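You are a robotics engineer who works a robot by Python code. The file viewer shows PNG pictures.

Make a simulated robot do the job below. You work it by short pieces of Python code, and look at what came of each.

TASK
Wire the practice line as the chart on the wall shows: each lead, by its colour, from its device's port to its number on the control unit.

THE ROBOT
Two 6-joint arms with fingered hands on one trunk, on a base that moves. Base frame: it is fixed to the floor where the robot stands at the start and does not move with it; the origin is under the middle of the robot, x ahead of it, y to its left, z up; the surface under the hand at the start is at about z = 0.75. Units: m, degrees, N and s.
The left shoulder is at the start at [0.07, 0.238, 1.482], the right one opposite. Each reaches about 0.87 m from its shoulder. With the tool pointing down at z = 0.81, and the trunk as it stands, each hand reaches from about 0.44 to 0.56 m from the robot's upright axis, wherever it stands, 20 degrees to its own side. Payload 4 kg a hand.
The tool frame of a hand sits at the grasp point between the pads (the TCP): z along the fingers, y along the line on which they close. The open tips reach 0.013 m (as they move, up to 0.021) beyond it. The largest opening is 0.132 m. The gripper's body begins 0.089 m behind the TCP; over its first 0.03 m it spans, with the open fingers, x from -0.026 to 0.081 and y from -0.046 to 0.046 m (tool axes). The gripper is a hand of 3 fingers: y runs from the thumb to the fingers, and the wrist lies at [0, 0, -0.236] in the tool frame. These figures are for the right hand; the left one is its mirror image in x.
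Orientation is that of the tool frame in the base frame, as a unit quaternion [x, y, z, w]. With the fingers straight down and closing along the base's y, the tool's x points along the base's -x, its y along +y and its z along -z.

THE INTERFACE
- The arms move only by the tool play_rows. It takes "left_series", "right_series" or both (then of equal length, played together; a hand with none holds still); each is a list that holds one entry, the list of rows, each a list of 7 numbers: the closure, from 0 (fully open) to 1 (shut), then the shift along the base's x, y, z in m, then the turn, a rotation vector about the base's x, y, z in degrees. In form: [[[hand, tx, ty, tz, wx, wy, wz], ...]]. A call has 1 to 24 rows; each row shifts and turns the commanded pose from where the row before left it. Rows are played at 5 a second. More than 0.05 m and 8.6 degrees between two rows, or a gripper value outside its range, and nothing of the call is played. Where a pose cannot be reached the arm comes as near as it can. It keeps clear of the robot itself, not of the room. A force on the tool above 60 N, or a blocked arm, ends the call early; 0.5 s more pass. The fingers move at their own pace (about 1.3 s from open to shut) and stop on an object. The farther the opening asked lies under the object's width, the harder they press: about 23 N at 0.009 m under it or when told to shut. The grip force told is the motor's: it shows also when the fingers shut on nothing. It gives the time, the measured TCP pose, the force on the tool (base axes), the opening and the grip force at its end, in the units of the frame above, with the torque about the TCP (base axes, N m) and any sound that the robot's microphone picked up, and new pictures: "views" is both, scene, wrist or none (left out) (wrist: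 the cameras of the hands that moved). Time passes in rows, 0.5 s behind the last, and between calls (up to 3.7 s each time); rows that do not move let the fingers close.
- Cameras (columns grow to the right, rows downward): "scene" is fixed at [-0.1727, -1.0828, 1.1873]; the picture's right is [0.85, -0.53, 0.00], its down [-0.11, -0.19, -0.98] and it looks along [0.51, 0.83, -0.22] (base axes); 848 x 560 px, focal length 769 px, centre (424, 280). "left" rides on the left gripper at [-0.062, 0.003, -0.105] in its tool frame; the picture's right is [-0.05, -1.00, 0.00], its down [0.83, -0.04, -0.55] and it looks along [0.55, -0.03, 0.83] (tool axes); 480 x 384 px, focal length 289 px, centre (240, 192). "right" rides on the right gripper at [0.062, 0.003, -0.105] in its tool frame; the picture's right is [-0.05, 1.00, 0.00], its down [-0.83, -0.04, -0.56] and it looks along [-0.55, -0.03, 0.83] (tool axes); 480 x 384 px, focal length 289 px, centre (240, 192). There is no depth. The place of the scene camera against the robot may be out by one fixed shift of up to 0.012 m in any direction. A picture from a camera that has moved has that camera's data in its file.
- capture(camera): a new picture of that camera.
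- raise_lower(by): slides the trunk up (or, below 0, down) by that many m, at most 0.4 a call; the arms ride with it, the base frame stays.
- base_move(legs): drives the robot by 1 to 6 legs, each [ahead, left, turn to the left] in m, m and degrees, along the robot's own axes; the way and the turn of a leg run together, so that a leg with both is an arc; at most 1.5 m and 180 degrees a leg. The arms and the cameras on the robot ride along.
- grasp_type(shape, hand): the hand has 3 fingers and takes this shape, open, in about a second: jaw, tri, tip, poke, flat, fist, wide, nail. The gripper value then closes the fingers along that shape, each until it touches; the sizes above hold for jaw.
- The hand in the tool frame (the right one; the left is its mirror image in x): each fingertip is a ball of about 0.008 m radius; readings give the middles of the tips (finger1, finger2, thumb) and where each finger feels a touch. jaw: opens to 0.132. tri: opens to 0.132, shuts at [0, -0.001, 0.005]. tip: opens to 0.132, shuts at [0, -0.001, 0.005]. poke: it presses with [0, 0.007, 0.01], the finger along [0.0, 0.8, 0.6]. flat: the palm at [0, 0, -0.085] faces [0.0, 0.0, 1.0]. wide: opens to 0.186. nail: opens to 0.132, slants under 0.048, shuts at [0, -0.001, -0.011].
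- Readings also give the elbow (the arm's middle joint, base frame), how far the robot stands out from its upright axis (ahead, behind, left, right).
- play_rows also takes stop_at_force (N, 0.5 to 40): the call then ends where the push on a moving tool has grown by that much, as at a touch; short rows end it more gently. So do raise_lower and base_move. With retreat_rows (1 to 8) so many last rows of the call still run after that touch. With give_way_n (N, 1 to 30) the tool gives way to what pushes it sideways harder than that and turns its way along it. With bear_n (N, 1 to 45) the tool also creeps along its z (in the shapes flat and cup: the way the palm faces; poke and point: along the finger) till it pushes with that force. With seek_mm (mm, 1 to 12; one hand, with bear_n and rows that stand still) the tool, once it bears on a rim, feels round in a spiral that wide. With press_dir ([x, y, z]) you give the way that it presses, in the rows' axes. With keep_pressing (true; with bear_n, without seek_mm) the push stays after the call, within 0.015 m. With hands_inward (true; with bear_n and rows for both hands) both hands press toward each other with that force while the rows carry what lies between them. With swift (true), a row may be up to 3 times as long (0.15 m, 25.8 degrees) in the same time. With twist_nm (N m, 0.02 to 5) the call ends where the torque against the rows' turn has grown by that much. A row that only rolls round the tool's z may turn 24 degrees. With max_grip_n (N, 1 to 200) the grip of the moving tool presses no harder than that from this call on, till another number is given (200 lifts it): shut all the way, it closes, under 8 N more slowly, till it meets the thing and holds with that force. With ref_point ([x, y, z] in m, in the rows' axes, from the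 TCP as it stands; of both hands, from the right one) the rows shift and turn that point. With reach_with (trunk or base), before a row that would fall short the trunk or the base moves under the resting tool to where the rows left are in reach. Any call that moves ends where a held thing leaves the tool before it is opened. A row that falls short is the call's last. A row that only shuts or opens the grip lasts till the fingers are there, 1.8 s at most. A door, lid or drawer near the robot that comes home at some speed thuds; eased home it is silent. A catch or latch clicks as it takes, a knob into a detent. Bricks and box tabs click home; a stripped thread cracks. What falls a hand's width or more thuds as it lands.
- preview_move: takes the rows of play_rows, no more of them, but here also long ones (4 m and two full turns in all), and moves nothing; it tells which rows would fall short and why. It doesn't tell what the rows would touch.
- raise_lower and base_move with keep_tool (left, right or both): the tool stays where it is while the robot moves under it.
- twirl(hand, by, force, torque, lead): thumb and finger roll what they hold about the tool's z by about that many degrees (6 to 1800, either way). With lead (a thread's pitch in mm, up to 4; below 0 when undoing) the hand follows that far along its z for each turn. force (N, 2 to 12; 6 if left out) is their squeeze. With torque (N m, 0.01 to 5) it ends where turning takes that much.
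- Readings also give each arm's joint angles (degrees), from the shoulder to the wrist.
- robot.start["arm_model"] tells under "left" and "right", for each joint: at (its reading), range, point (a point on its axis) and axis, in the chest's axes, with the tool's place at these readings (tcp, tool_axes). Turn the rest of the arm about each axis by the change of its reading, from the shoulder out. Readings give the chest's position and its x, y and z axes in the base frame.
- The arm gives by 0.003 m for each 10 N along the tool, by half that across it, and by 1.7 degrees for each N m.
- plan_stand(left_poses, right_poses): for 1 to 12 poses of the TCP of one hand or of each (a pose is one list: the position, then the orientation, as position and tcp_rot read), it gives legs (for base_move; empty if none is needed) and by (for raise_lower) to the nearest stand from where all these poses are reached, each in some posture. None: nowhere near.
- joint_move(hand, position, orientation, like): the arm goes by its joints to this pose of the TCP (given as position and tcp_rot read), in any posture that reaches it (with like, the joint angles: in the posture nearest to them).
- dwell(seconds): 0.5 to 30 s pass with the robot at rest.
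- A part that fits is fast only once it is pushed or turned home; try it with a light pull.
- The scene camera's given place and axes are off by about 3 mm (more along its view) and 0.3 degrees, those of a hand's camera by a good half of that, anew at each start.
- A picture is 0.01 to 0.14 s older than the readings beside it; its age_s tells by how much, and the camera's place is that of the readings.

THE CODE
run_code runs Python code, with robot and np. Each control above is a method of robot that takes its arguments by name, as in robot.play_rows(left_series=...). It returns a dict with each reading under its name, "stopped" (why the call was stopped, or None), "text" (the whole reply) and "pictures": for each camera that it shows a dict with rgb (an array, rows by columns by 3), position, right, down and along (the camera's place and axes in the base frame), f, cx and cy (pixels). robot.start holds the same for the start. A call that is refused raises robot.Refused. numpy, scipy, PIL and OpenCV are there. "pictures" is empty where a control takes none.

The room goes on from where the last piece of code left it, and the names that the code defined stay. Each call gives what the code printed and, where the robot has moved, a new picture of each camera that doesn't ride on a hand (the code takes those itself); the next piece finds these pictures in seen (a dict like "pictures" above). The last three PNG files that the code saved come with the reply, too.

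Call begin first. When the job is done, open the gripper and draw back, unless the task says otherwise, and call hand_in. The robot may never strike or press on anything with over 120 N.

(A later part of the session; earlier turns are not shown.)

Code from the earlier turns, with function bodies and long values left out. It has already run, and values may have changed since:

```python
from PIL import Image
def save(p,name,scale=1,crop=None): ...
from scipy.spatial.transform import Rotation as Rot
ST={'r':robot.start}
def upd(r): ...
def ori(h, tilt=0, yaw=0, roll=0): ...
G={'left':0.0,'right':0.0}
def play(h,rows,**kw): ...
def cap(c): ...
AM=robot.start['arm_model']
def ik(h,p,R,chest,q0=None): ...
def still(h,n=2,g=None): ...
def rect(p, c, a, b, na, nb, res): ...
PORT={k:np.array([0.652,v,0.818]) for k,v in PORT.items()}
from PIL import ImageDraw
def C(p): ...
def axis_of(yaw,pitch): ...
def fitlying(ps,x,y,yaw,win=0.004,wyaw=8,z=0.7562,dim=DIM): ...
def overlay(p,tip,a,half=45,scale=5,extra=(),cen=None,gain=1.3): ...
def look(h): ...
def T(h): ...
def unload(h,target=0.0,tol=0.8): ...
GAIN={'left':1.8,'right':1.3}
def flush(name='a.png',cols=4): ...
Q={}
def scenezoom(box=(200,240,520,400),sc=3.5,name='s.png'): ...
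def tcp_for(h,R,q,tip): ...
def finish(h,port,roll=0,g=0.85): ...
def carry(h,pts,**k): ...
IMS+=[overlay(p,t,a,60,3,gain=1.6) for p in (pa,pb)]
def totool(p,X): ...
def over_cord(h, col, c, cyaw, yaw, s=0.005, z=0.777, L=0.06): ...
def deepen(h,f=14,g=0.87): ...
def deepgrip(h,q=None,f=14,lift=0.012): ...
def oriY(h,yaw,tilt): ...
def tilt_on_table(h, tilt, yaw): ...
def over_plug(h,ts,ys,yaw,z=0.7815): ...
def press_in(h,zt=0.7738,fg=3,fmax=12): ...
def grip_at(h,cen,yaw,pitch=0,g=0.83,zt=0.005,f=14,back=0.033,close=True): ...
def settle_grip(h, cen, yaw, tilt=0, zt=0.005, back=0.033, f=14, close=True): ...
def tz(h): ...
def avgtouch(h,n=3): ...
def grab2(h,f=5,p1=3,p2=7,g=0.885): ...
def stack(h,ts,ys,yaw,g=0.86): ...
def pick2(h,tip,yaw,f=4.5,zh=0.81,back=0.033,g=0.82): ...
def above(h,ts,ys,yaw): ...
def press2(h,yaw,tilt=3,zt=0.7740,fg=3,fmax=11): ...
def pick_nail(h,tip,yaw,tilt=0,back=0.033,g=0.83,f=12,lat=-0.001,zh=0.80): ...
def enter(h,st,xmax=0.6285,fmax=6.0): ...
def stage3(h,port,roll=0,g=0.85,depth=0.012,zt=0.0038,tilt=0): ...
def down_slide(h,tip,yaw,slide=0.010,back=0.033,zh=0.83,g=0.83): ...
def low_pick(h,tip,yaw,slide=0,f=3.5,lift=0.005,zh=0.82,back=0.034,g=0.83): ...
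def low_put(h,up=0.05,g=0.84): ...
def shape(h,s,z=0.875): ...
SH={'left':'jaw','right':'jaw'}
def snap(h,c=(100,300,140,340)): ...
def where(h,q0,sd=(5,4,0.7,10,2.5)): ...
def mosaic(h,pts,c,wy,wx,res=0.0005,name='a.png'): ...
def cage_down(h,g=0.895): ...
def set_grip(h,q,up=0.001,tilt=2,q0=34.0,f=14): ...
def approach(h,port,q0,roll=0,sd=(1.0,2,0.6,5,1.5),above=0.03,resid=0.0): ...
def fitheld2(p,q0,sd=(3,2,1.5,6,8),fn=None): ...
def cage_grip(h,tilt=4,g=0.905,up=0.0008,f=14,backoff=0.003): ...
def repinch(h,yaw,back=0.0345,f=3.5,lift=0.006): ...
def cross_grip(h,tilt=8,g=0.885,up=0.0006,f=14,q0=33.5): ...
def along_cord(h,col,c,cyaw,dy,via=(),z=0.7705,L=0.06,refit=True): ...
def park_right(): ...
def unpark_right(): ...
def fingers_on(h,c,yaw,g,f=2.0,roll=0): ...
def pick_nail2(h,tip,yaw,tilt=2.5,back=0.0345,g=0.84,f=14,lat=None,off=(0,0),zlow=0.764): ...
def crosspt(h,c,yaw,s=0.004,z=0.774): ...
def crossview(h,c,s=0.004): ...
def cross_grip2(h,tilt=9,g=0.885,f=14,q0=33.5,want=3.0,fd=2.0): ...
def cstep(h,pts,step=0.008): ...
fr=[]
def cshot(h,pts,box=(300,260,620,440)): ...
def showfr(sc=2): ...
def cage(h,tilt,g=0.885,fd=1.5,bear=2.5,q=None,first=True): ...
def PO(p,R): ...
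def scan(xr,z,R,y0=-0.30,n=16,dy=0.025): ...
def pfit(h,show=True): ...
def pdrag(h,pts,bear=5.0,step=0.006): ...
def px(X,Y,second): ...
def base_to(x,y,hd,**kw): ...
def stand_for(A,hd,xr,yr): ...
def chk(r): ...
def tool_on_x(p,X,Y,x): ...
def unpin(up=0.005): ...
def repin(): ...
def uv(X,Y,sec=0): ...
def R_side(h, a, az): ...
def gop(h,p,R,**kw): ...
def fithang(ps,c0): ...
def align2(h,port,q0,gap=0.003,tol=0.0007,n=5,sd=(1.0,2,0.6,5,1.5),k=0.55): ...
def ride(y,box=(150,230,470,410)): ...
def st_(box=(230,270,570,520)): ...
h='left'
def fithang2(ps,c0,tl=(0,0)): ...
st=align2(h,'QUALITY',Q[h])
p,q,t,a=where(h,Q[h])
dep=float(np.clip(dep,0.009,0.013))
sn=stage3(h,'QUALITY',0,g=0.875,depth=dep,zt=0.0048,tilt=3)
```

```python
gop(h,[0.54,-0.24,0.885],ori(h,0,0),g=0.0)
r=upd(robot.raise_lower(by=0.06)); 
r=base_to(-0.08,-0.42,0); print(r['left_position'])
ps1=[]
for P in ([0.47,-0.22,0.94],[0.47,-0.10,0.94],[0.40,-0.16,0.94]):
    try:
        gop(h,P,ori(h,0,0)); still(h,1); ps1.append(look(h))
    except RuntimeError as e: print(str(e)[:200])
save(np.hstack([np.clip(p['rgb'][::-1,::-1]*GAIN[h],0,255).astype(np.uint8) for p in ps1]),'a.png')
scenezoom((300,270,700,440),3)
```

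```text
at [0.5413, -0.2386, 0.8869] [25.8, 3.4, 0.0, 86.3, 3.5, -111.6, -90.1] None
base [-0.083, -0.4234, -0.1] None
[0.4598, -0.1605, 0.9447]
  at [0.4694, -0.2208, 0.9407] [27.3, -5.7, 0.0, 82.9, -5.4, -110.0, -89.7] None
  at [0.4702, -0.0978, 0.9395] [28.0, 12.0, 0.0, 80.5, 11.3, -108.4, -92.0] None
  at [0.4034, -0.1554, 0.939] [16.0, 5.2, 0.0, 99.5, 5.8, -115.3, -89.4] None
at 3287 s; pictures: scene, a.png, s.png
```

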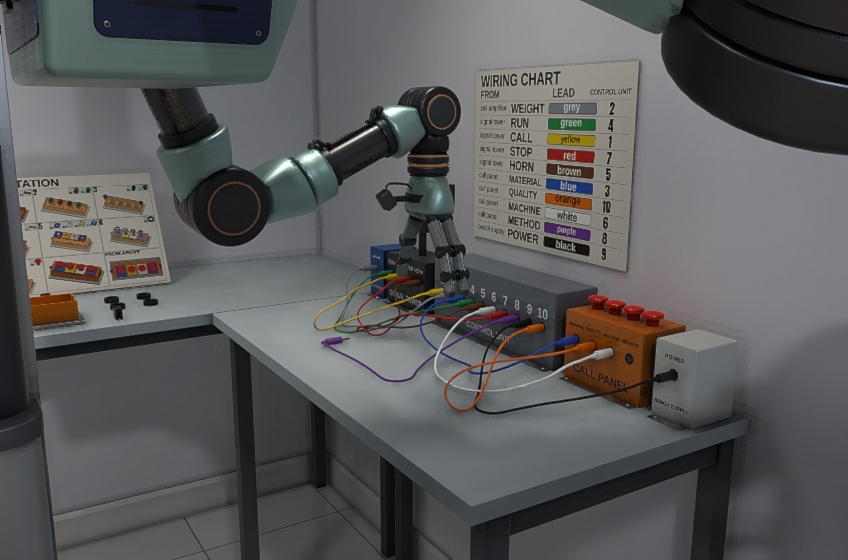

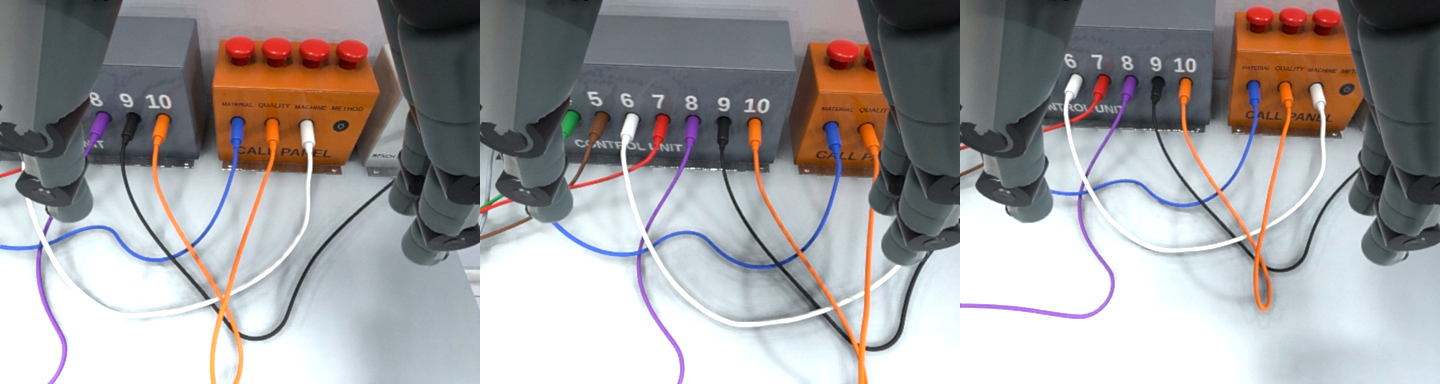

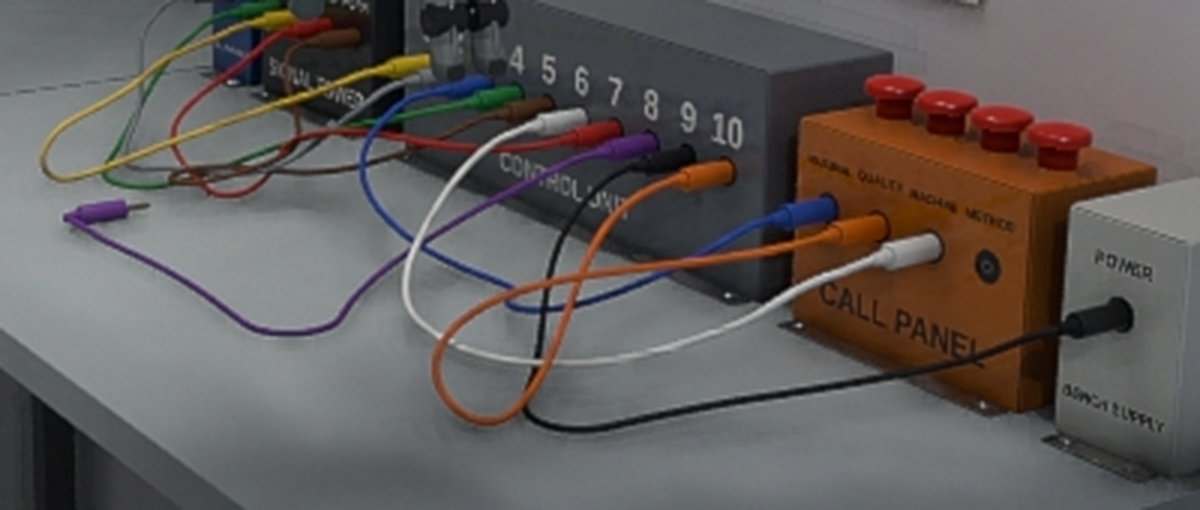

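```python
import types
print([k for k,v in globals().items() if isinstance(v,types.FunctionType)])
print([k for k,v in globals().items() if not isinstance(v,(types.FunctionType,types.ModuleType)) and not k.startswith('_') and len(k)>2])
save(np.clip(ps1[1]['rgb'][::-1,::-1]*GAIN[h]*0.85,0,255).astype(np.uint8),'a.png',5,(110,190,260,300))
```

```text
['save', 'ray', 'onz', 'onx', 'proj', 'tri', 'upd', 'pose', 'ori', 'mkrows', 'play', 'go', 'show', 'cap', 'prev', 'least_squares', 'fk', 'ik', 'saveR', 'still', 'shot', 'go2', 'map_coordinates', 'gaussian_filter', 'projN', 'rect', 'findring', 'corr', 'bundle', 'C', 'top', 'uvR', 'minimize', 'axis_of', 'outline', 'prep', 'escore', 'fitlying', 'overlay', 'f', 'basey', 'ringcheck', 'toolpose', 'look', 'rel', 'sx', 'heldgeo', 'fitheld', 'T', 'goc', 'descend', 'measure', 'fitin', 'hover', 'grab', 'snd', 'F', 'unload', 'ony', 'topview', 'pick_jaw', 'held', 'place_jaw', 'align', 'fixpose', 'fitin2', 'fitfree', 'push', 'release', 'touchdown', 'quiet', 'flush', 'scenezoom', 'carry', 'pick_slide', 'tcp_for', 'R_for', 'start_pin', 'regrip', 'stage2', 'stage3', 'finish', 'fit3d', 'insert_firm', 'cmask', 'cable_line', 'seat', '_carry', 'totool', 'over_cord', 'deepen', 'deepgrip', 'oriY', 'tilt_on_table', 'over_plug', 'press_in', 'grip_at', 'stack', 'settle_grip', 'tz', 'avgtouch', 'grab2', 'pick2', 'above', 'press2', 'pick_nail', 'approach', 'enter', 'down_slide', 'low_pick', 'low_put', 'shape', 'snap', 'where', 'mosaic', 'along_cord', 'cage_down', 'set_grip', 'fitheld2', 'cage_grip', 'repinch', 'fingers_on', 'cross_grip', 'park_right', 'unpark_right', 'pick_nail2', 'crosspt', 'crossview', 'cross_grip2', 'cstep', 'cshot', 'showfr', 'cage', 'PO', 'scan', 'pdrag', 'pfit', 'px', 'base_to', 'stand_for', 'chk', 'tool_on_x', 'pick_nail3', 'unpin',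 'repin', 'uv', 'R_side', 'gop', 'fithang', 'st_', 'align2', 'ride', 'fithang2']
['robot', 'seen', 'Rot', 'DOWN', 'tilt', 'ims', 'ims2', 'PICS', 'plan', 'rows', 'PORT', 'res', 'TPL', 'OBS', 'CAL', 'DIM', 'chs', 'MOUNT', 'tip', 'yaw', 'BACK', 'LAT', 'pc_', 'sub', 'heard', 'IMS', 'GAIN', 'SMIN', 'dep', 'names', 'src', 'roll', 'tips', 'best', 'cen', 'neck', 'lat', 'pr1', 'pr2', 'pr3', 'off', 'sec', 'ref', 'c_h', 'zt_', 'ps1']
at 3287 s; pictures: a.png
```

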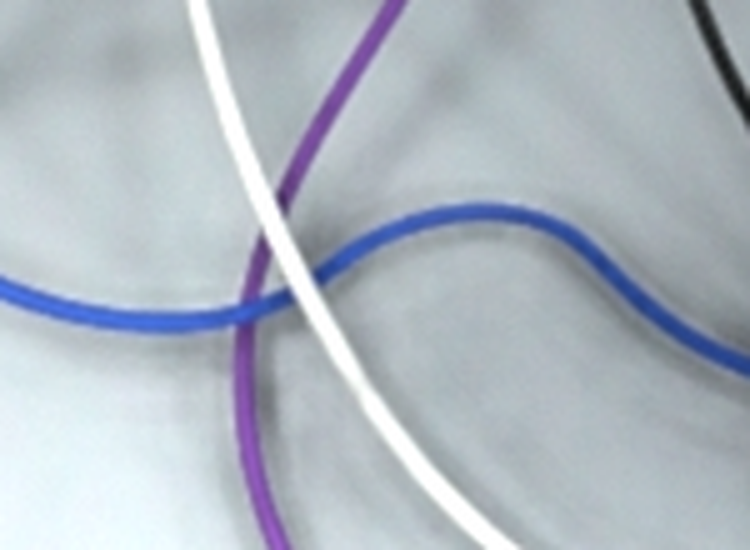

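```python
upd(robot.grasp_type(shape='nail',hand=h)); G[h]=0; SH[h]='nail'
play(h,[[0.865,0,0,0,0,0,0]]*6)
gop(h,[0.36,-0.24,0.94],ori(h,0,55)); still(h,2); print(T(h))
p=look(h); sc_=cap('scene')
# rectified view on the hand's closing plane, from scene and wrist cameras
def planeview(pc,p,x0,res=0.0004,n=450,m=330):
    o=p['tcp']+p['R'].apply([x0,0,-0.045]); return rect(pc,o,p['R'].apply([0,1,0]),p['R'].apply([0,0,1]),n,m,res)
def grid(im,res=0.0004):
    im=Image.fromarray(np.clip(im*1.6,0,255).astype(np.uint8)); d=ImageDraw.Draw(im); m,n=im.height,im.width
    for y in range(-80,81,20):
        for z in range(-100,21,20):
            u=y/1000/res+(n-1)/2; v=(z/1000+0.045)/res+(m-1)/2; d.ellipse([u-1.5,v-1.5,u+1.5,v+1.5],fill=(255,0,255))
            if y==-80: d.text((2,v-5),str(z),fill=(255,255,0))
        d.text((u-6,2),str(y),fill=(255,255,0))
    return np.array(im)
save(np.hstack([grid(planeview(C(sc_) if 'hand' in sc_ else sc_,p,0)),grid(planeview(C(p),p,-0.012)/1.4)]),'a.png',1.6)
```

```text
Traceback (most recent call last):
  File "code313", line 3, in <module>
    gop(h,[0.36,-0.24,0.94],ori(h,0,55)); still(h,2); print(T(h))
    ~~~^^^^^^^^^^^^^^^^^^^^^^^^^^^^^^^^^
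  File "code255", line 3, in gop
    if 'every row is in reach' not in t: raise RuntimeError(t)
                                         ^^^^^^^^^^^^^^^^^^^^^
RuntimeError: left hand would fall short: row 1, 2, 3, 4 (row 1: joint 5 at its end (1 is at the shoulder); short by 0.012 m and 7.0 degrees; no clear posture reaches the last pose from here; it does with the base -0.1 m ahead and 0.0 to the left; it does with the tool turned by [-9.0, -12.0, 0.0] degrees about the base axes; with reach_with the robot looks for a place from which the rows are in reach)
left fingertips at the last pose, as now bent (base frame): [[0.367, -0.258, 0.95], [0.381, -0.238, 0.95], [0.346, -0.229, 0.951]]
at 3292 s; pictures: scene
```

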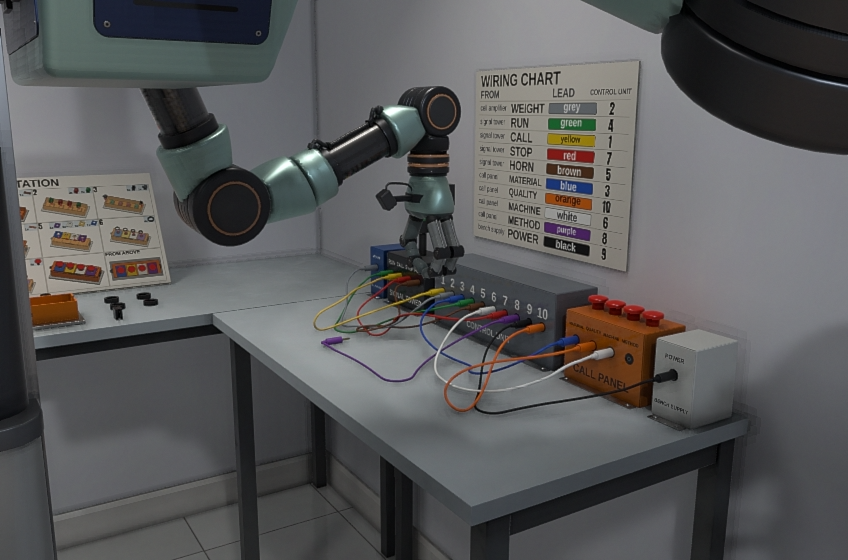

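```python
gop(h,[0.43,-0.17,0.915],ori(h,0,57)); still(h,2); print(T(h))
p=look(h); sc_=cap('scene')
def planeview(pc,p,x0,res=0.0004,n=450,m=330):
    o=p['tcp']+p['R'].apply([x0,0,-0.045]); return rect(pc,o,p['R'].apply([0,1,0]),p['R'].apply([0,0,1]),n,m,res)
def grid(im,res=0.0004):
    im=Image.fromarray(np.clip(im*1.6,0,255).astype(np.uint8)); d=ImageDraw.Draw(im); m,n=im.height,im.width
    for y in range(-80,81,20):
        for z in range(-100,21,20):
            u=y/1000/res+(n-1)/2; v=(z/1000+0.045)/res+(m-1)/2; d.ellipse([u-1.5,v-1.5,u+1.5,v+1.5],fill=(255,0,255))
            if y==-80: d.text((2,v-5),str(z),fill=(255,255,0))
        d.text((u-6,2),str(y),fill=(255,255,0))
    return np.array(im)
save(np.hstack([grid(planeview(sc_,p,0)),grid(planeview(C(p),p,-0.012)/1.4)]),'a.png',1.6)
```

```text
at [0.4305, -0.1688, 0.9164] [19.4, 1.9, 0.0, 90.5, 1.5, -110.0, -33.1] None
t=3294.3 p=[ 0.4305 -0.1689  0.9167] F=[-0.02, -0.45, -0.03] w=0.0172 gf=0.1 tips=[[15.5, -11.0], [16.0, -10.3], [-17.5, -12.3]] touch=None
at 3294 s; pictures: scene, a.png
```

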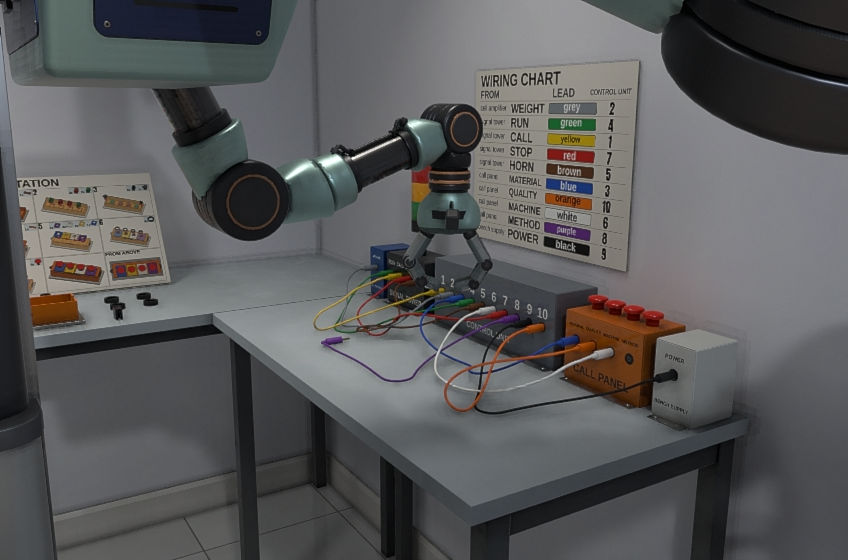

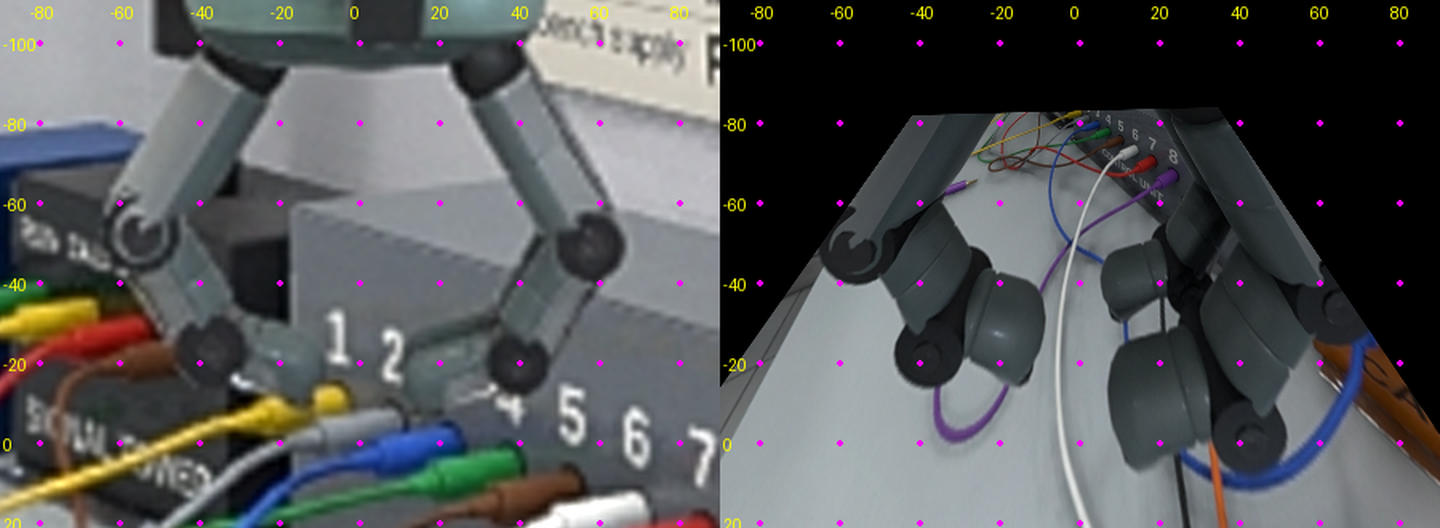

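```python
print(ST['r']['robot x, y, heading'],[ (k,ST['r'][k]) for k in ST['r'] if 'chest' in k])
Rm=ori(h,0,0,24); Rt=Rot.from_euler('y',-3.5,degrees=True)*Rm
poses=[[0.60,-0.3214,0.86,*Rm.as_quat()],[0.605,-0.317,0.81,*Rm.as_quat()],[0.63,-0.317,0.81,*Rm.as_quat()],[0.632,-0.317,0.81,*Rt.as_quat()]]
print(robot.plan_stand(left_poses=[list(map(float,x)) for x in poses])['text'])
```

```text
[-0.0829, -0.4235, -0.1] [('chest position', [-0.0798, -0.4221, 1.366]), ('chest axes', [[1.0, 0.004, -0.0023], [-0.004, 1.0, 0.0012], [0.0023, -0.0012, 1.0]])]
legs: [[0.075, -0.15, 0.0], [0.0, 0.0, -30.0]]
by: -0.1
at 3294 s; pictures: scene
```

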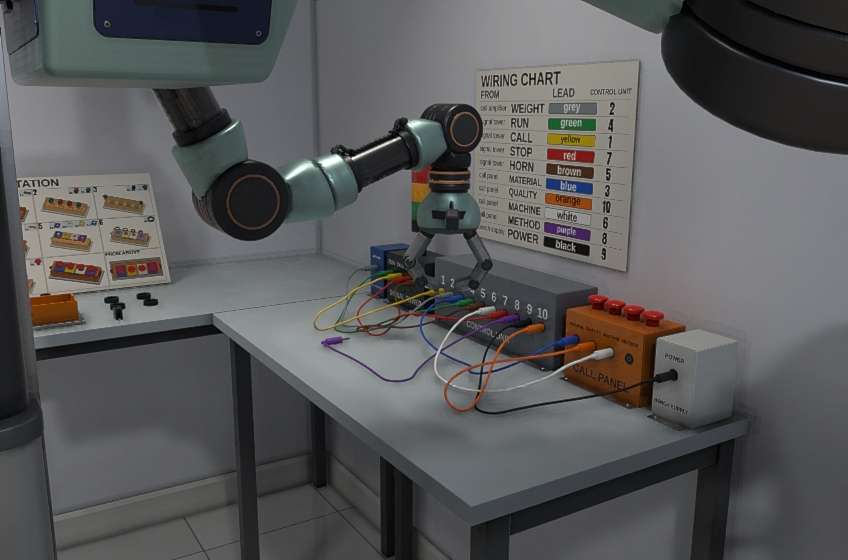

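```python
print(AM['left']['range'])
def jfor(bx,by,hd,cz,P,R):
    Rb=Rot.from_euler('z',hd,degrees=True); pl=Rb.inv().apply(np.array(P)-[bx,by,0])
    return ik('left',pl,Rb.inv()*R,np.array([0.003,0,cz]))
for (bx,by,hd) in ((0,-0.55,0),(0.02,-0.55,-10),(0.02,-0.5,-20),(0.02,-0.45,-25),(0,-0.36,-25),(0.02,-0.4,-30),(0.0,-0.57,-30)):
    for cz in (1.26,1.31):
        out=[]
        for P,R in (([0.60,-0.3214,0.86],Rm),([0.632,-0.317,0.81],Rt),([0.632,-0.317,0.81],Rm)):
            q_,e,el=jfor(bx,by,hd,cz,P,R); out.append(f"{np.round(q_[[0,1,3,4,5,6]]).astype(int).tolist()} {e:.0f}")
        print((bx,by,hd,cz),' | '.join(out))
```

```text
[[-66.0, 170.0], [-23.0, 147.0], [0.0, 0.0], [2.0, 144.0], [-164.0, 164.0], [-115.0, 115.0], [-172.0, 172.0]]
(0, -0.55, 0, 1.26) [39, -12, 63, -34, -104, -90] 0 | [43, -10, 47, -32, -90, -82] 0 | [47, -10, 40, -30, -91, -82] 0
(0, -0.55, 0, 1.31) [38, -12, 56, -33, -97, -86] 0 | [46, -10, 32, -31, -80, -76] 0 | [58, -9, 11, -30, -75, -73] 0
(0.02, -0.55, -10, 1.26) [27, -1, 84, -27, -113, -90] 0 | [29, 0, 72, -24, -101, -84] 0 | [32, 1, 68, -24, -103, -85] 0
(0.02, -0.55, -10, 1.31) [25, -1, 77, -25, -106, -86] 0 | [29, 0, 63, -24, -93, -80] 0 | [32, 0, 58, -23, -94, -81] 0
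(0.02, -0.5, -20, 1.26) [19, 5, 93, -22, -115, -82] 16 | [23, 7, 81, -18, -107, -77] 0 | [25, 7, 77, -17, -109, -78] 0
(0.02, -0.5, -20, 1.31) [20, 6, 85, -19, -112, -78] 0 | [22, 6, 73, -18, -99, -74] 0 | [25, 7, 69, -17, -101, -75] 0
(0.02, -0.45, -25, 1.26) [17, 4, 96, -24, -115, -78] 24 | [22, 7, 82, -18, -110, -73] 0 | [24, 8, 79, -16, -111, -74] 0
(0.02, -0.45, -25, 1.31) [19, 6, 87, -18, -114, -74] 0 | [21, 7, 75, -18, -101, -70] 0 | [23, 7, 71, -16, -103, -71] 0
(0, -0.36, -25, 1.26) [30, -6, 78, -31, -115, -74] 9 | [33, -3, 66, -26, -105, -68] 0 | [35, -2, 62, -24, -107, -69] 0
(0, -0.36, -25, 1.31) [30, -4, 71, -27, -110, -70] 0 | [33, -3, 56, -25, -97, -64] 0 | [36, -2, 51, -23, -98, -65] 0
(0.02, -0.4, -30, 1.26) [16, 3, 97, -26, -115, -73] 31 | [21, 8, 83, -17, -112, -68] 0 | [23, 8, 80, -15, -114, -69] 0
(0.02, -0.4, -30, 1.31) [18, 6, 87, -18, -115, -69] 5 | [20, 7, 75, -17, -104, -65] 0 | [23, 7, 72, -15, -105, -66] 0
(0.0, -0.57, -30, 1.26) [6, 41, 99, 21, -115, -61] 5 | [10, 35, 88, 11, -106, -65] 0 | [12, 34, 84, 11, -108, -68] 0
(0.0, -0.57, -30, 1.31) [6, 35, 92, 14, -110, -64] 0 | [10, 31, 80, 7, -98, -66] 0 | [12, 31, 77, 7, -100, -69] 0
at 3294 s; pictures: none, as the robot has not moved
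```

```python
for P,R in (([0.60,-0.3214,0.86],Rm),([0.632,-0.317,0.81],Rt),([0.632,-0.317,0.81],Rm),([0.50,-0.28,0.87],ori(h,0,0))):
    q_,e,el=jfor(-0.02,-0.44,-25,1.31,P,R); print(np.round(q_),round(e))
bx,by,bh=ST['r']['robot x, y, heading']
print(ST['r']['right_position'],ST['r']['right_elbow'] if 'right_elbow' in ST['r'] else [k for k in ST['r']])
gop('right',[bx+0.50,by-0.46,1.02],ori('right',0,-15))
gop(h,[0.45,-0.16,0.93],ori(h,0,25))
r=base_to(-0.02,-0.44,-25); print(r['left_position'],r['right_position'])
r=upd(robot.raise_lower(by=-0.055)); print(r['left_position'],r['chest position'])
```

```text
[  26.    6.    0.   75.  -18. -110.  -73.] 0
[ 30.   7.   0.  61. -18. -97. -69.] 0
[ 32.   7.   0.  57. -17. -98. -70.] 0
[  -0.   32.    0.  110.   34. -107.  -54.] 0
[0.3621, -1.0377, 1.019] [0.06, -0.9422, 1.2287]
  at [0.4159, -0.8837, 1.0218] [23.9, 40.1, 0.0, 89.9, 39.8, -113.8, -75.0] None
  at [0.45, -0.1601, 0.9316] [23.7, 3.7, 0.0, 86.8, 4.0, -110.6, -65.2] None
base [-0.0183, -0.4387, -25.5] None
[0.5728, -0.4297, 0.9302] [0.2326, -1.0705, 1.0241]
[0.5747, -0.4295, 0.876] [-0.0166, -0.4388, 1.312]
at 3301 s; pictures: scene
```

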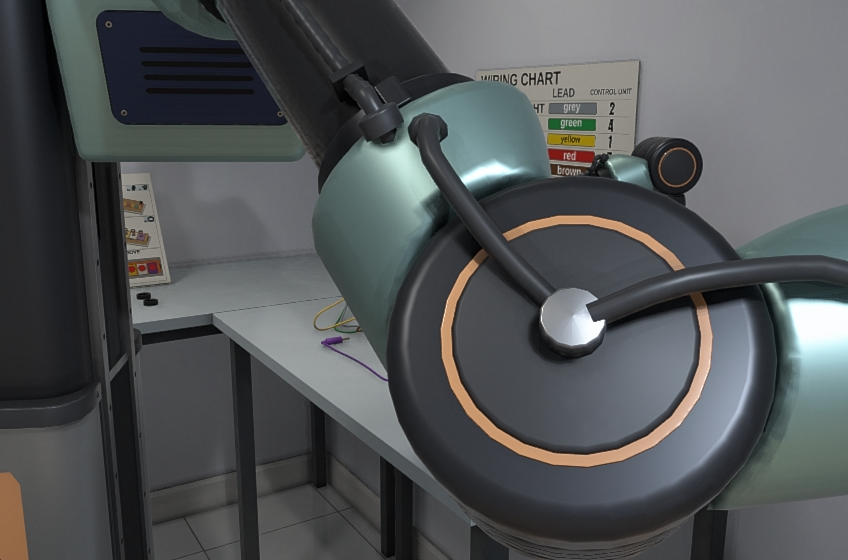

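```python
ROLL=24; Rm=ori(h,0,0,ROLL); qn=[34.5,-2,-10.8,0,0]
Pm=tcp_for(h,Rm,qn,PORT['METHOD']-[0.009,0,0]); print(Pm)
gop(h,[0.575,-0.335,0.875],ori(h,0,0,12),step=0.015)
gop(h,Pm+[0,-0.004,0.045],Rm,step=0.012); still(h,1); snap(h,(0,384,48,432))
r=gop(h,Pm,Rm,step=0.006,stop_at_force=1.5); still(h,2); print(T(h)); p=snap(h,(0,384,48,432))
save(np.clip(p['rgb'][::-1,::-1]*GAIN[h]*1.2,0,255).astype(np.uint8),'b.png',2); flush()
```

```text
[ 0.6065 -0.3188  0.8093]
  at [0.5753, -0.334, 0.874] [20.2, 10.4, 0.0, 89.8, -1.6, -114.6, -69.6] None
  at [0.605, -0.3246, 0.8554] [26.8, 5.9, 0.0, 74.3, -17.8, -109.4, -72.6] None
  at [0.6064, -0.3173, 0.8104] [26.1, 6.1, 0.0, 66.9, -16.9, -101.8, -70.2] None
t=3307.8 p=[ 0.6062 -0.3172  0.8106] F=[0.02, -0.13, 0.23] w=0.0172 gf=0.0 tips=[[15.5, -11.0], [16.0, -10.3], [-17.5, -12.3]] touch=None
at 3308 s; pictures: scene, b.png, a.png
```

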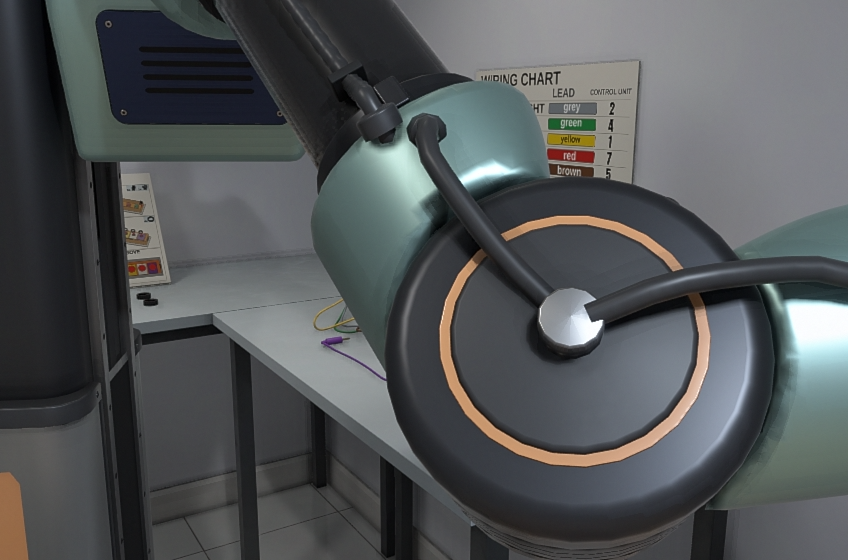

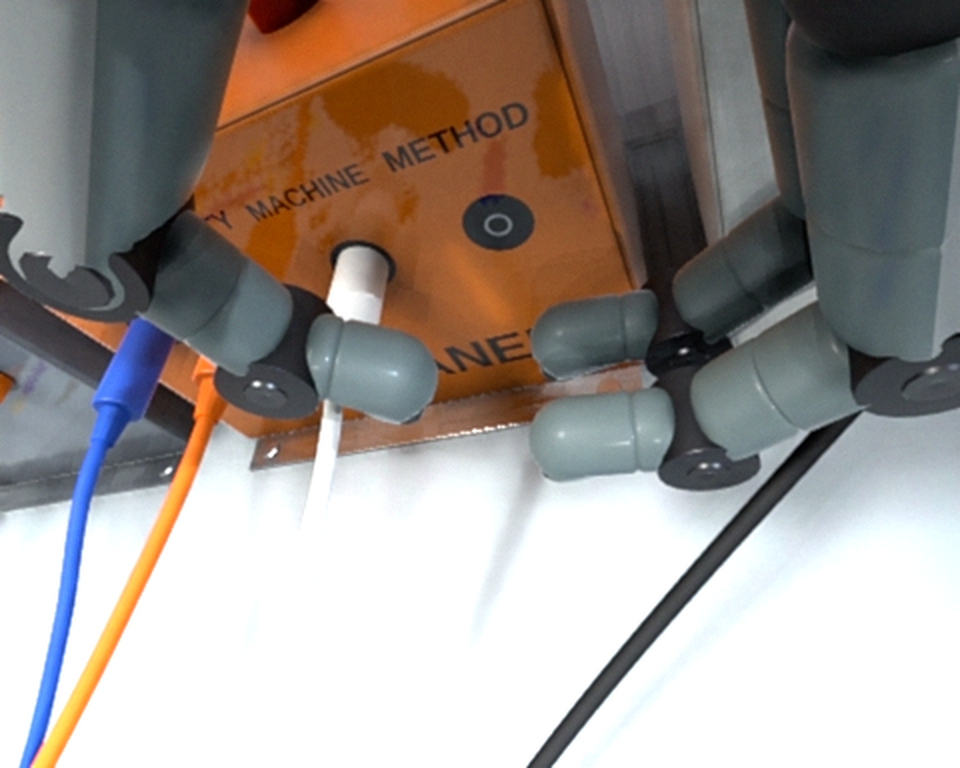

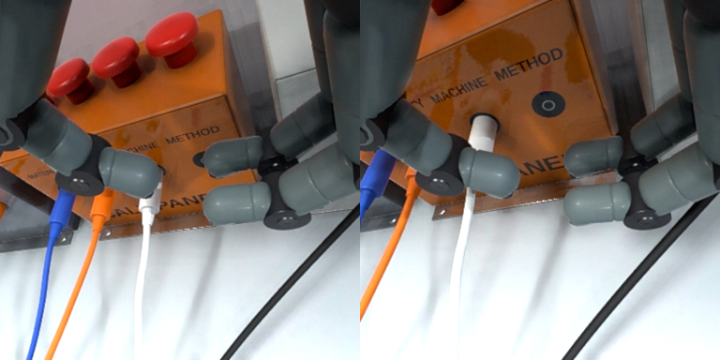

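```python
r=gop(h,Pm+[0.019,0,0],Rm,step=0.003,stop_at_force=1.5); still(h,3); print(T(h)); p=snap(h,(0,384,48,432))
gop(h,Pm+[0.0,-0.004,0.045],Rm,step=0.008); 
gop(h,[0.57,-0.31,0.875],ori(h,0,0,10),step=0.015)
flush()
```

```text
at [0.6248, -0.3193, 0.8072] [30.2, 6.6, 0.0, 60.2, -16.7, -99.2, -70.0] None
t=3310.4 p=[ 0.6248 -0.3192  0.8073] F=[0.16, -0.01, -0.07] w=0.0172 gf=0.1 tips=[[15.5, -11.0], [16.0, -10.3], [-17.5, -12.3]] touch=None
  at [0.605, -0.3208, 0.8539] [26.6, 6.1, 0.0, 74.2, -17.6, -109.2, -72.6] None
  at [0.569, -0.3083, 0.8781] [17.0, 16.0, 0.0, 93.7, 6.2, -114.7, -67.8] None
at 3313 s; pictures: scene, a.png
```

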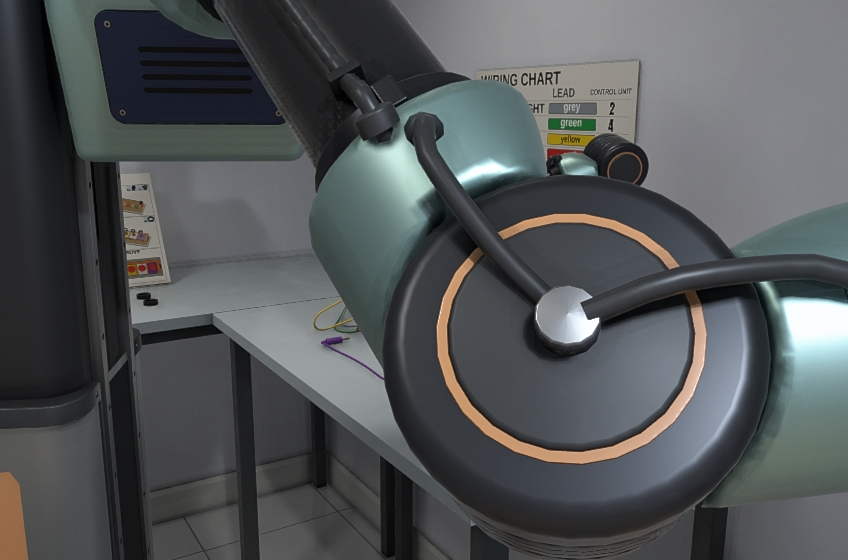

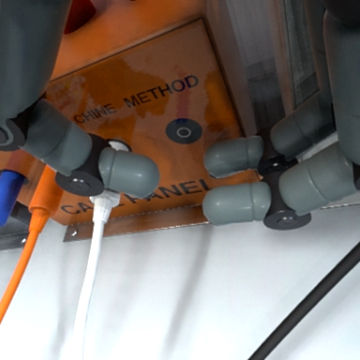

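```python
r=base_to(-0.13,-0.12,0); print(r['left_position'],r['right_position'],r['right_elbow'])
bx,by,bh=ST['r']['robot x, y, heading']
try:
    gop('right',[bx+0.62,by-0.40,1.30],ori('right',60,-10),step=0.04); print(ST['r']['right_elbow'])
except RuntimeError as e: print(e)
play(h,[[0.84,0,0,0,0,0,0]]*3)
gop(h,[0.40,0.17,0.85],ori(h,0,0)); still(h,2); p=look(h)
tip,yaw,s=fitlying([p],0.436,0.171,0,win=0.008,wyaw=12); print(tip,yaw,s)
IMS.append(overlay(p,tip,axis_of(yaw,0),60,3,gain=GAIN[h])); snap(h,(0,384,48,432)); flush()
```

```text
base [-0.1308, -0.1176, -0.6] None
[0.3497, 0.2422, 0.878] [0.3622, -0.5899, 0.9673] [0.0632, -0.566, 1.102]
  at [0.4901, -0.5202, 1.3003] [44.4, 36.1, 0.0, 116.7, 26.6, -99.0, -70.7] None
[0.14, -0.5498, 1.1507]
  at [0.4005, 0.1707, 0.8507] [22.1, 8.7, 0.0, 84.0, 8.5, -106.0, -90.7] None
[0.4371 0.1729 0.7562] -1.474827077735431 4.709375858306885
at 3321 s; pictures: scene, a.png
```

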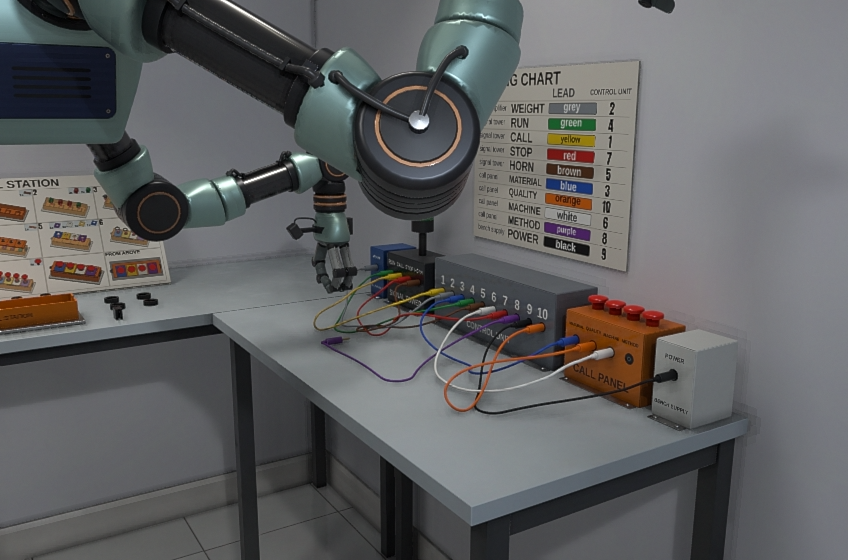

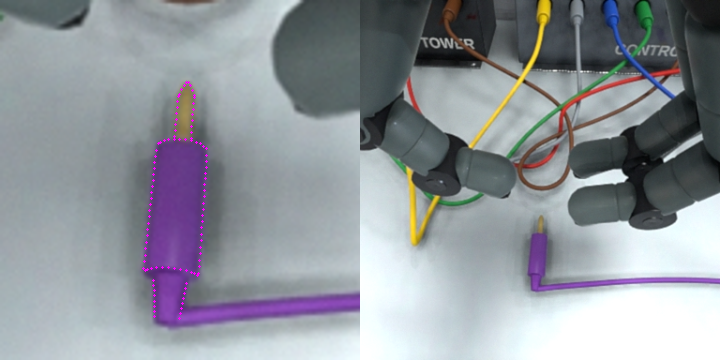

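```python
q=pick_nail2(h,tip,yaw,back=0.034); print(T(h)); flush()
```

```text
fit [0.4369 0.1737 0.7562] -1.4 4.44
  down [0.4026 0.1733 0.747 ] t=3331.3 p=[0.4026 0.1733 0.7484] F=[0.6, 0.0, -0.3] w=0.0208 gf=0.1 tips=[[18.0, -11.0], [17.2, -11.1], [-19.7, -12.3]] touch=[[-0.0164, 0.013, -0.0033], None, None]
held True [ 33.6  -2.9 -10.6  -0.1   3.1] 4.36 (array([-11. , -11.2, -12. ]), np.float64(7.3))
t=3335.8 p=[0.402  0.1732 0.7565] F=[-0.36, -0.09, -0.69] w=0.0073 gf=14.1 tips=[[11.1, -10.3], [10.9, -10.8], [-14.1, -13.0]] touch=[[-11.6, 5.4, -10.4], [11.0, 5.2, -10.9], [0.1, -6.8, -11.9]]
at 3336 s; pictures: scene, a.png
```

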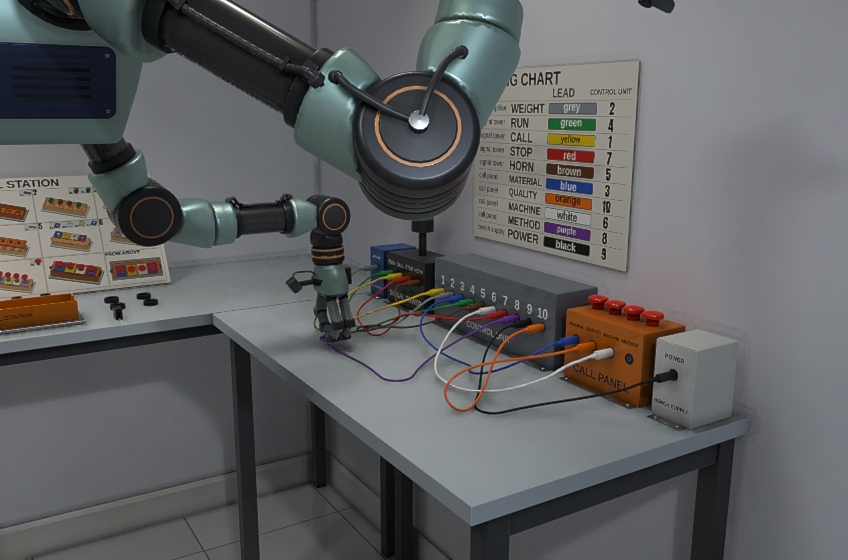

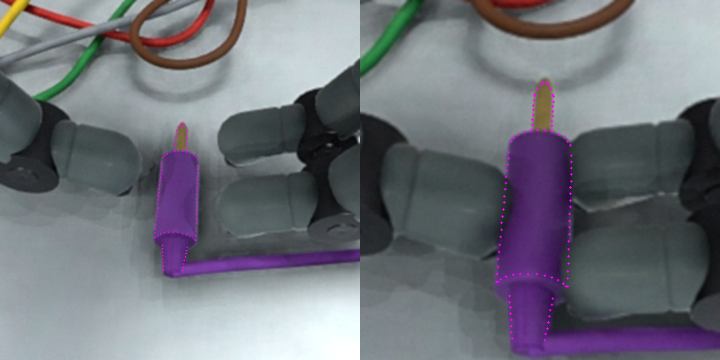

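```python
fr.clear(); BX=(280,230,680,460)
gop(h,[0.395,0.15,0.80],ori(h,0,0),step=0.008); gop(h,[0.40,0.11,0.85],ori(h,0,0),step=0.008); st_(BX)
r=upd(robot.raise_lower(by=0.10,stop_at_force=6)); print(r['left_position'],r['stopped']); st_(BX)
r=base_to(-0.09,-0.24,0,stop_at_force=6); st_(BX)
r=base_to(-0.04,-0.35,0,stop_at_force=6); st_(BX)
showfr(1.5); snap(h,(0,384,48,432)); flush()
```

```text
at [0.3944, 0.1497, 0.8003] [19.5, 5.2, 0.0, 78.9, 4.9, -98.1, -91.0] None
  at [0.4038, 0.1125, 0.8513] [22.1, 0.0, 0.0, 84.6, -0.2, -106.4, -89.5] None
      [-10.9, -11.2, -11.9] 0.0073 [-1.2 -0.3 -0.7] [0.4038, 0.1125, 0.8513]
[0.4028, 0.1119, 0.9505] None
      [-10.7, -10.8, -12.2] 0.0073 [-0.3 -0.2 -0.9] [0.4028, 0.1119, 0.9505]
base [-0.0891, -0.2442, 0.6] None
      [-11.9, -11.2, -12.2] 0.0073 [-0.4 -0.5 -0.2] [0.4397, -0.0043, 0.9509]
base [-0.0442, -0.3506, -0.1] None
      [-10.4, -11.0, -12.0] 0.0073 [-0.4 -0.6  0.1] [0.4909, -0.1183, 0.9503]
at 3353 s; pictures: scene, s.png, a.png
```

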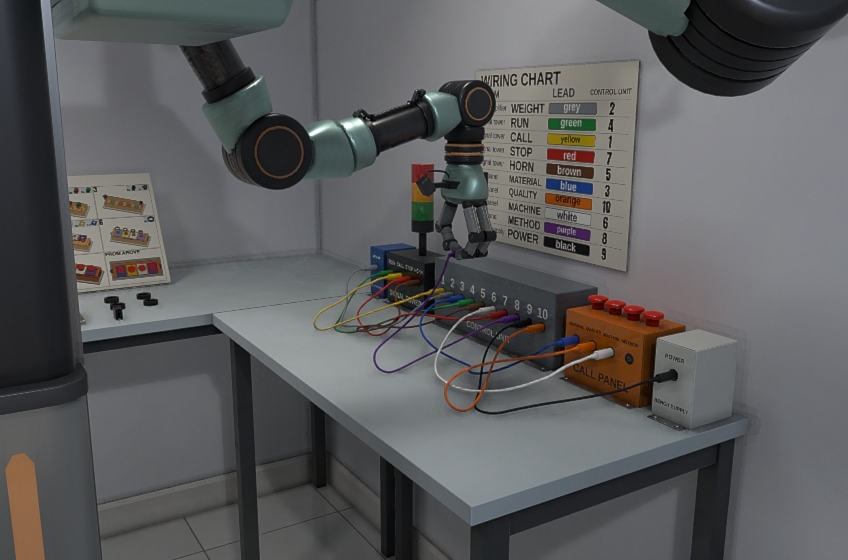

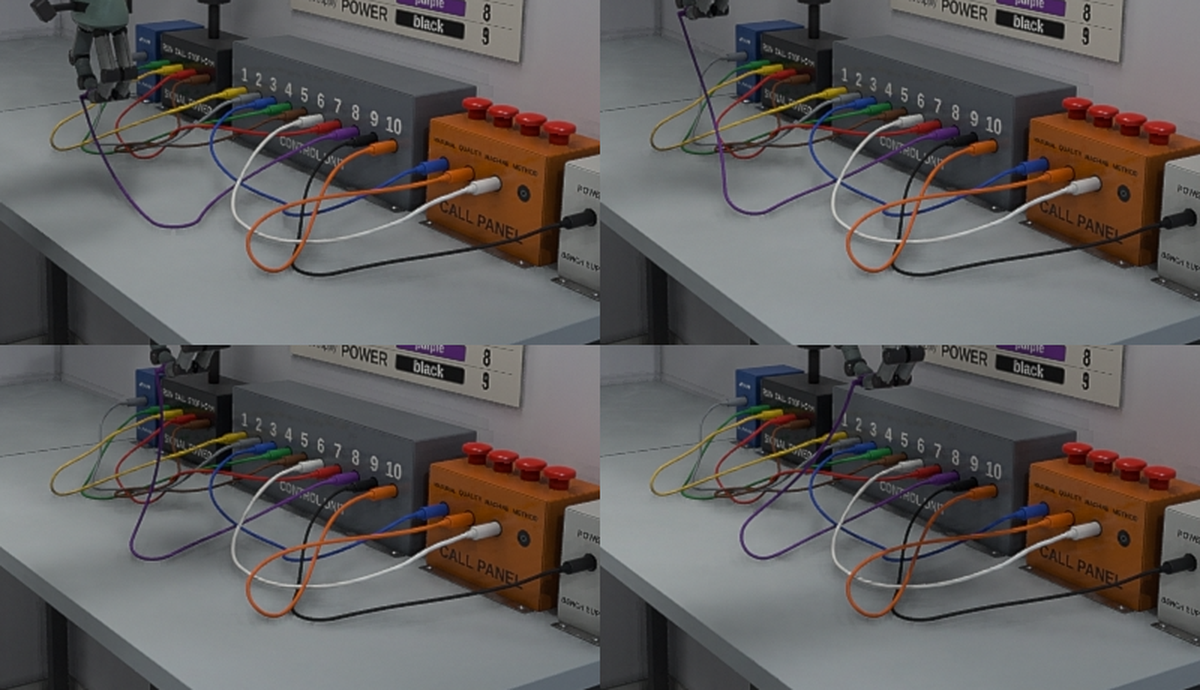

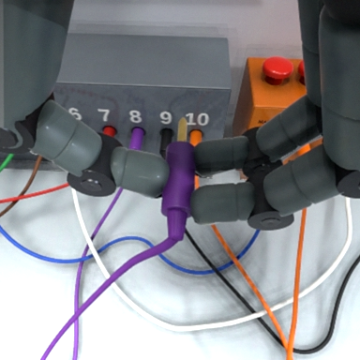

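```python
r=base_to(-0.03,-0.44,0,stop_at_force=6); st_(BX)
r=base_to(-0.02,-0.44,-25,keep_tool='left'); print(r['left_joint angles'],r['right_elbow'],r['right_position']); st_(BX)
gop(h,[0.52,-0.27,0.94],ori(h,0,0,5),step=0.008,stop_at_force=4); st_(BX)
r=upd(robot.raise_lower(by=-0.05,stop_at_force=4)); print(r['left_position'],r['stopped']); st_(BX)
showfr(1.5); snap(h,(0,384,48,432)); flush()
```

```text
base [-0.0296, -0.4378, -0.2] None
      [-11.9, -10.9, -11.9] 0.0074 [-0.1 -0.3 -0.4] [0.5049, -0.2034, 0.9502]
base [-0.0164, -0.4389, -25.0] None
[-11.4, 51.1, 0.0, 107.2, 49.7, -89.6, -51.6] [0.0475, -0.9423, 1.2481] [0.3786, -1.0611, 1.4014]
      [-12.1, -11.3, -12.8] 0.0074 [ 0.2  1.  -0.7] [0.5054, -0.2036, 0.9498]
  at [0.5189, -0.2693, 0.9407] [1.5, 27.3, 0.0, 103.8, 23.5, -106.1, -59.6] None
      [-13.3, -11.4, -12.4] 0.0078 [ 0.4  0.4 -0.1] [0.5189, -0.2693, 0.9407]
[0.5184, -0.2703, 0.8915] None
      [-11.5, -11.1, -13.1] 0.0078 [-0.3  0.4  0.1] [0.5184, -0.2703, 0.8915]
at 3367 s; pictures: scene, s.png, a.png
```

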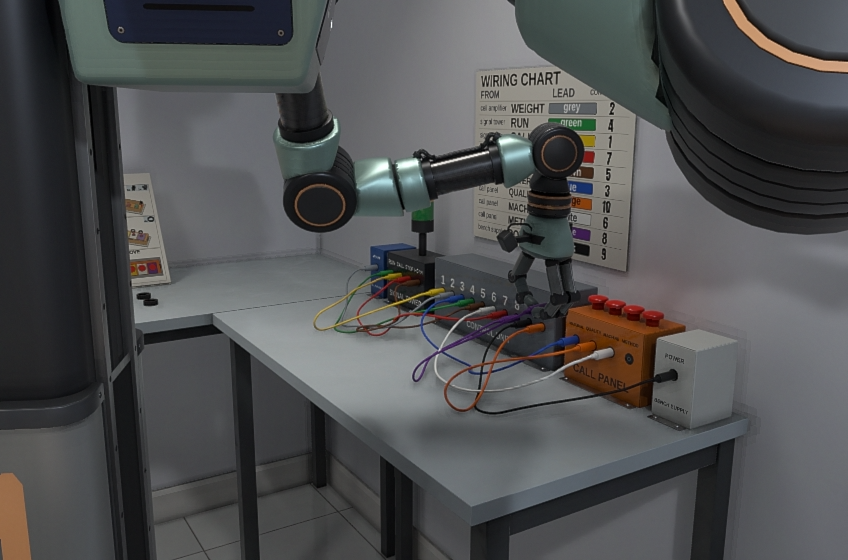

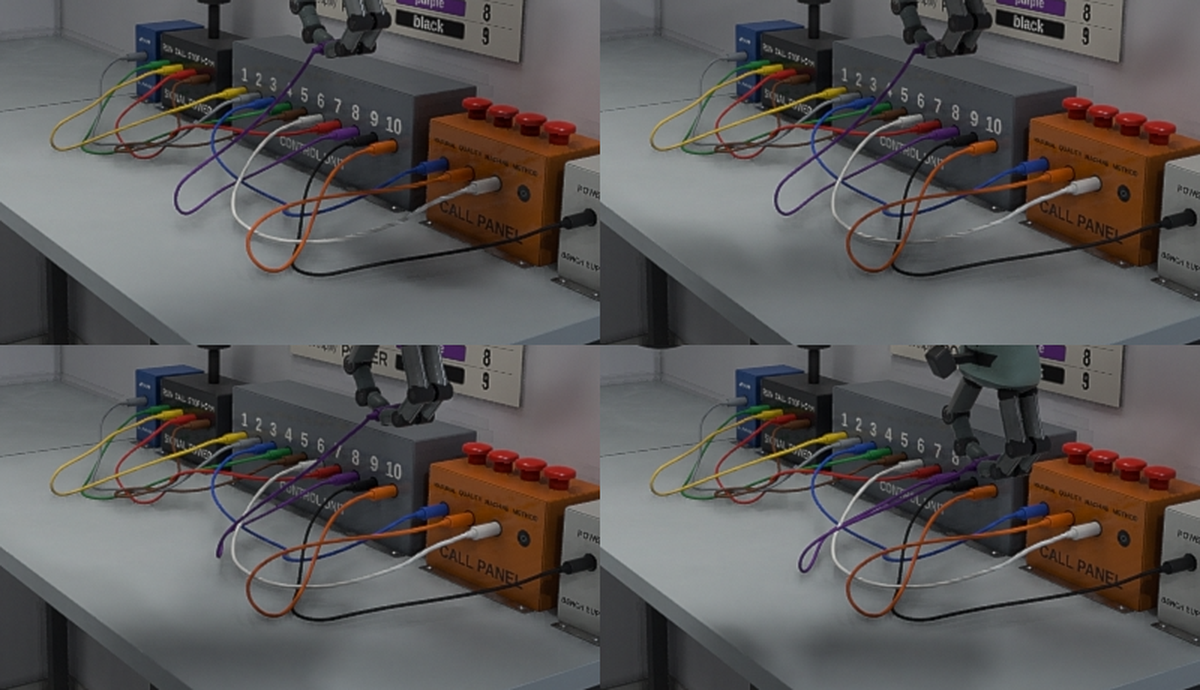

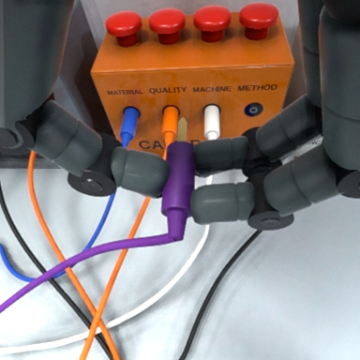

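```python
gop(h,[0.575,-0.32,0.895],ori(h,0,0,18),step=0.008,stop_at_force=4); st_(BX)
r=upd(robot.raise_lower(by=-0.04,stop_at_force=4)); print(r['left_position'],r['stopped']); st_(BX)
gop(h,[0.595,-0.322,0.852],ori(h,0,0,24),step=0.006,stop_at_force=4); still(h,3); print(T(h)); st_(BX)
p=look(h); q,t,a,s=fitheld2(p,Q[h]); print(np.round(q,1),s); IMS.append(overlay(p,t,a,85,2.4,gain=GAIN[h]))
showfr(1.5); snap(h,(0,384,48,432)); flush()
```

```text
at [0.5747, -0.3208, 0.8966] [19.0, 8.8, 0.0, 85.3, -8.8, -111.0, -70.8] None
      [-12.4, -10.3, -11.6] 0.0078 [ 0.1  0.3 -0.6] [0.5747, -0.3208, 0.8966]
[0.5747, -0.3219, 0.8562] None
      [-11.9, -11.7, -12.3] 0.0078 [-0.4 -0.3  0.5] [0.5747, -0.3219, 0.8562]
  at [0.5939, -0.3212, 0.8513] [23.8, 5.7, 0.0, 76.1, -17.9, -108.4, -72.2] None
t=3375.6 p=[ 0.594  -0.3217  0.8512] F=[-0.28, 0.3, 0.01] w=0.0078 gf=14.0 tips=[[11.0, -10.9], [10.9, -10.8], [-13.6, -13.4]] touch=[[-12.0, 4.1, -12.5], [11.5, 5.3, -11.4], [0.4, -5.9, -12.1]]
      [-12.5, -11.4, -12.1] 0.0078 [0.1 0.1 0.4] [0.594, -0.3217, 0.8512]
[ 32.6  -2.9 -11.5  -0.5   6.2] 4.971632435875845
at 3376 s; pictures: scene, s.png, a.png
```

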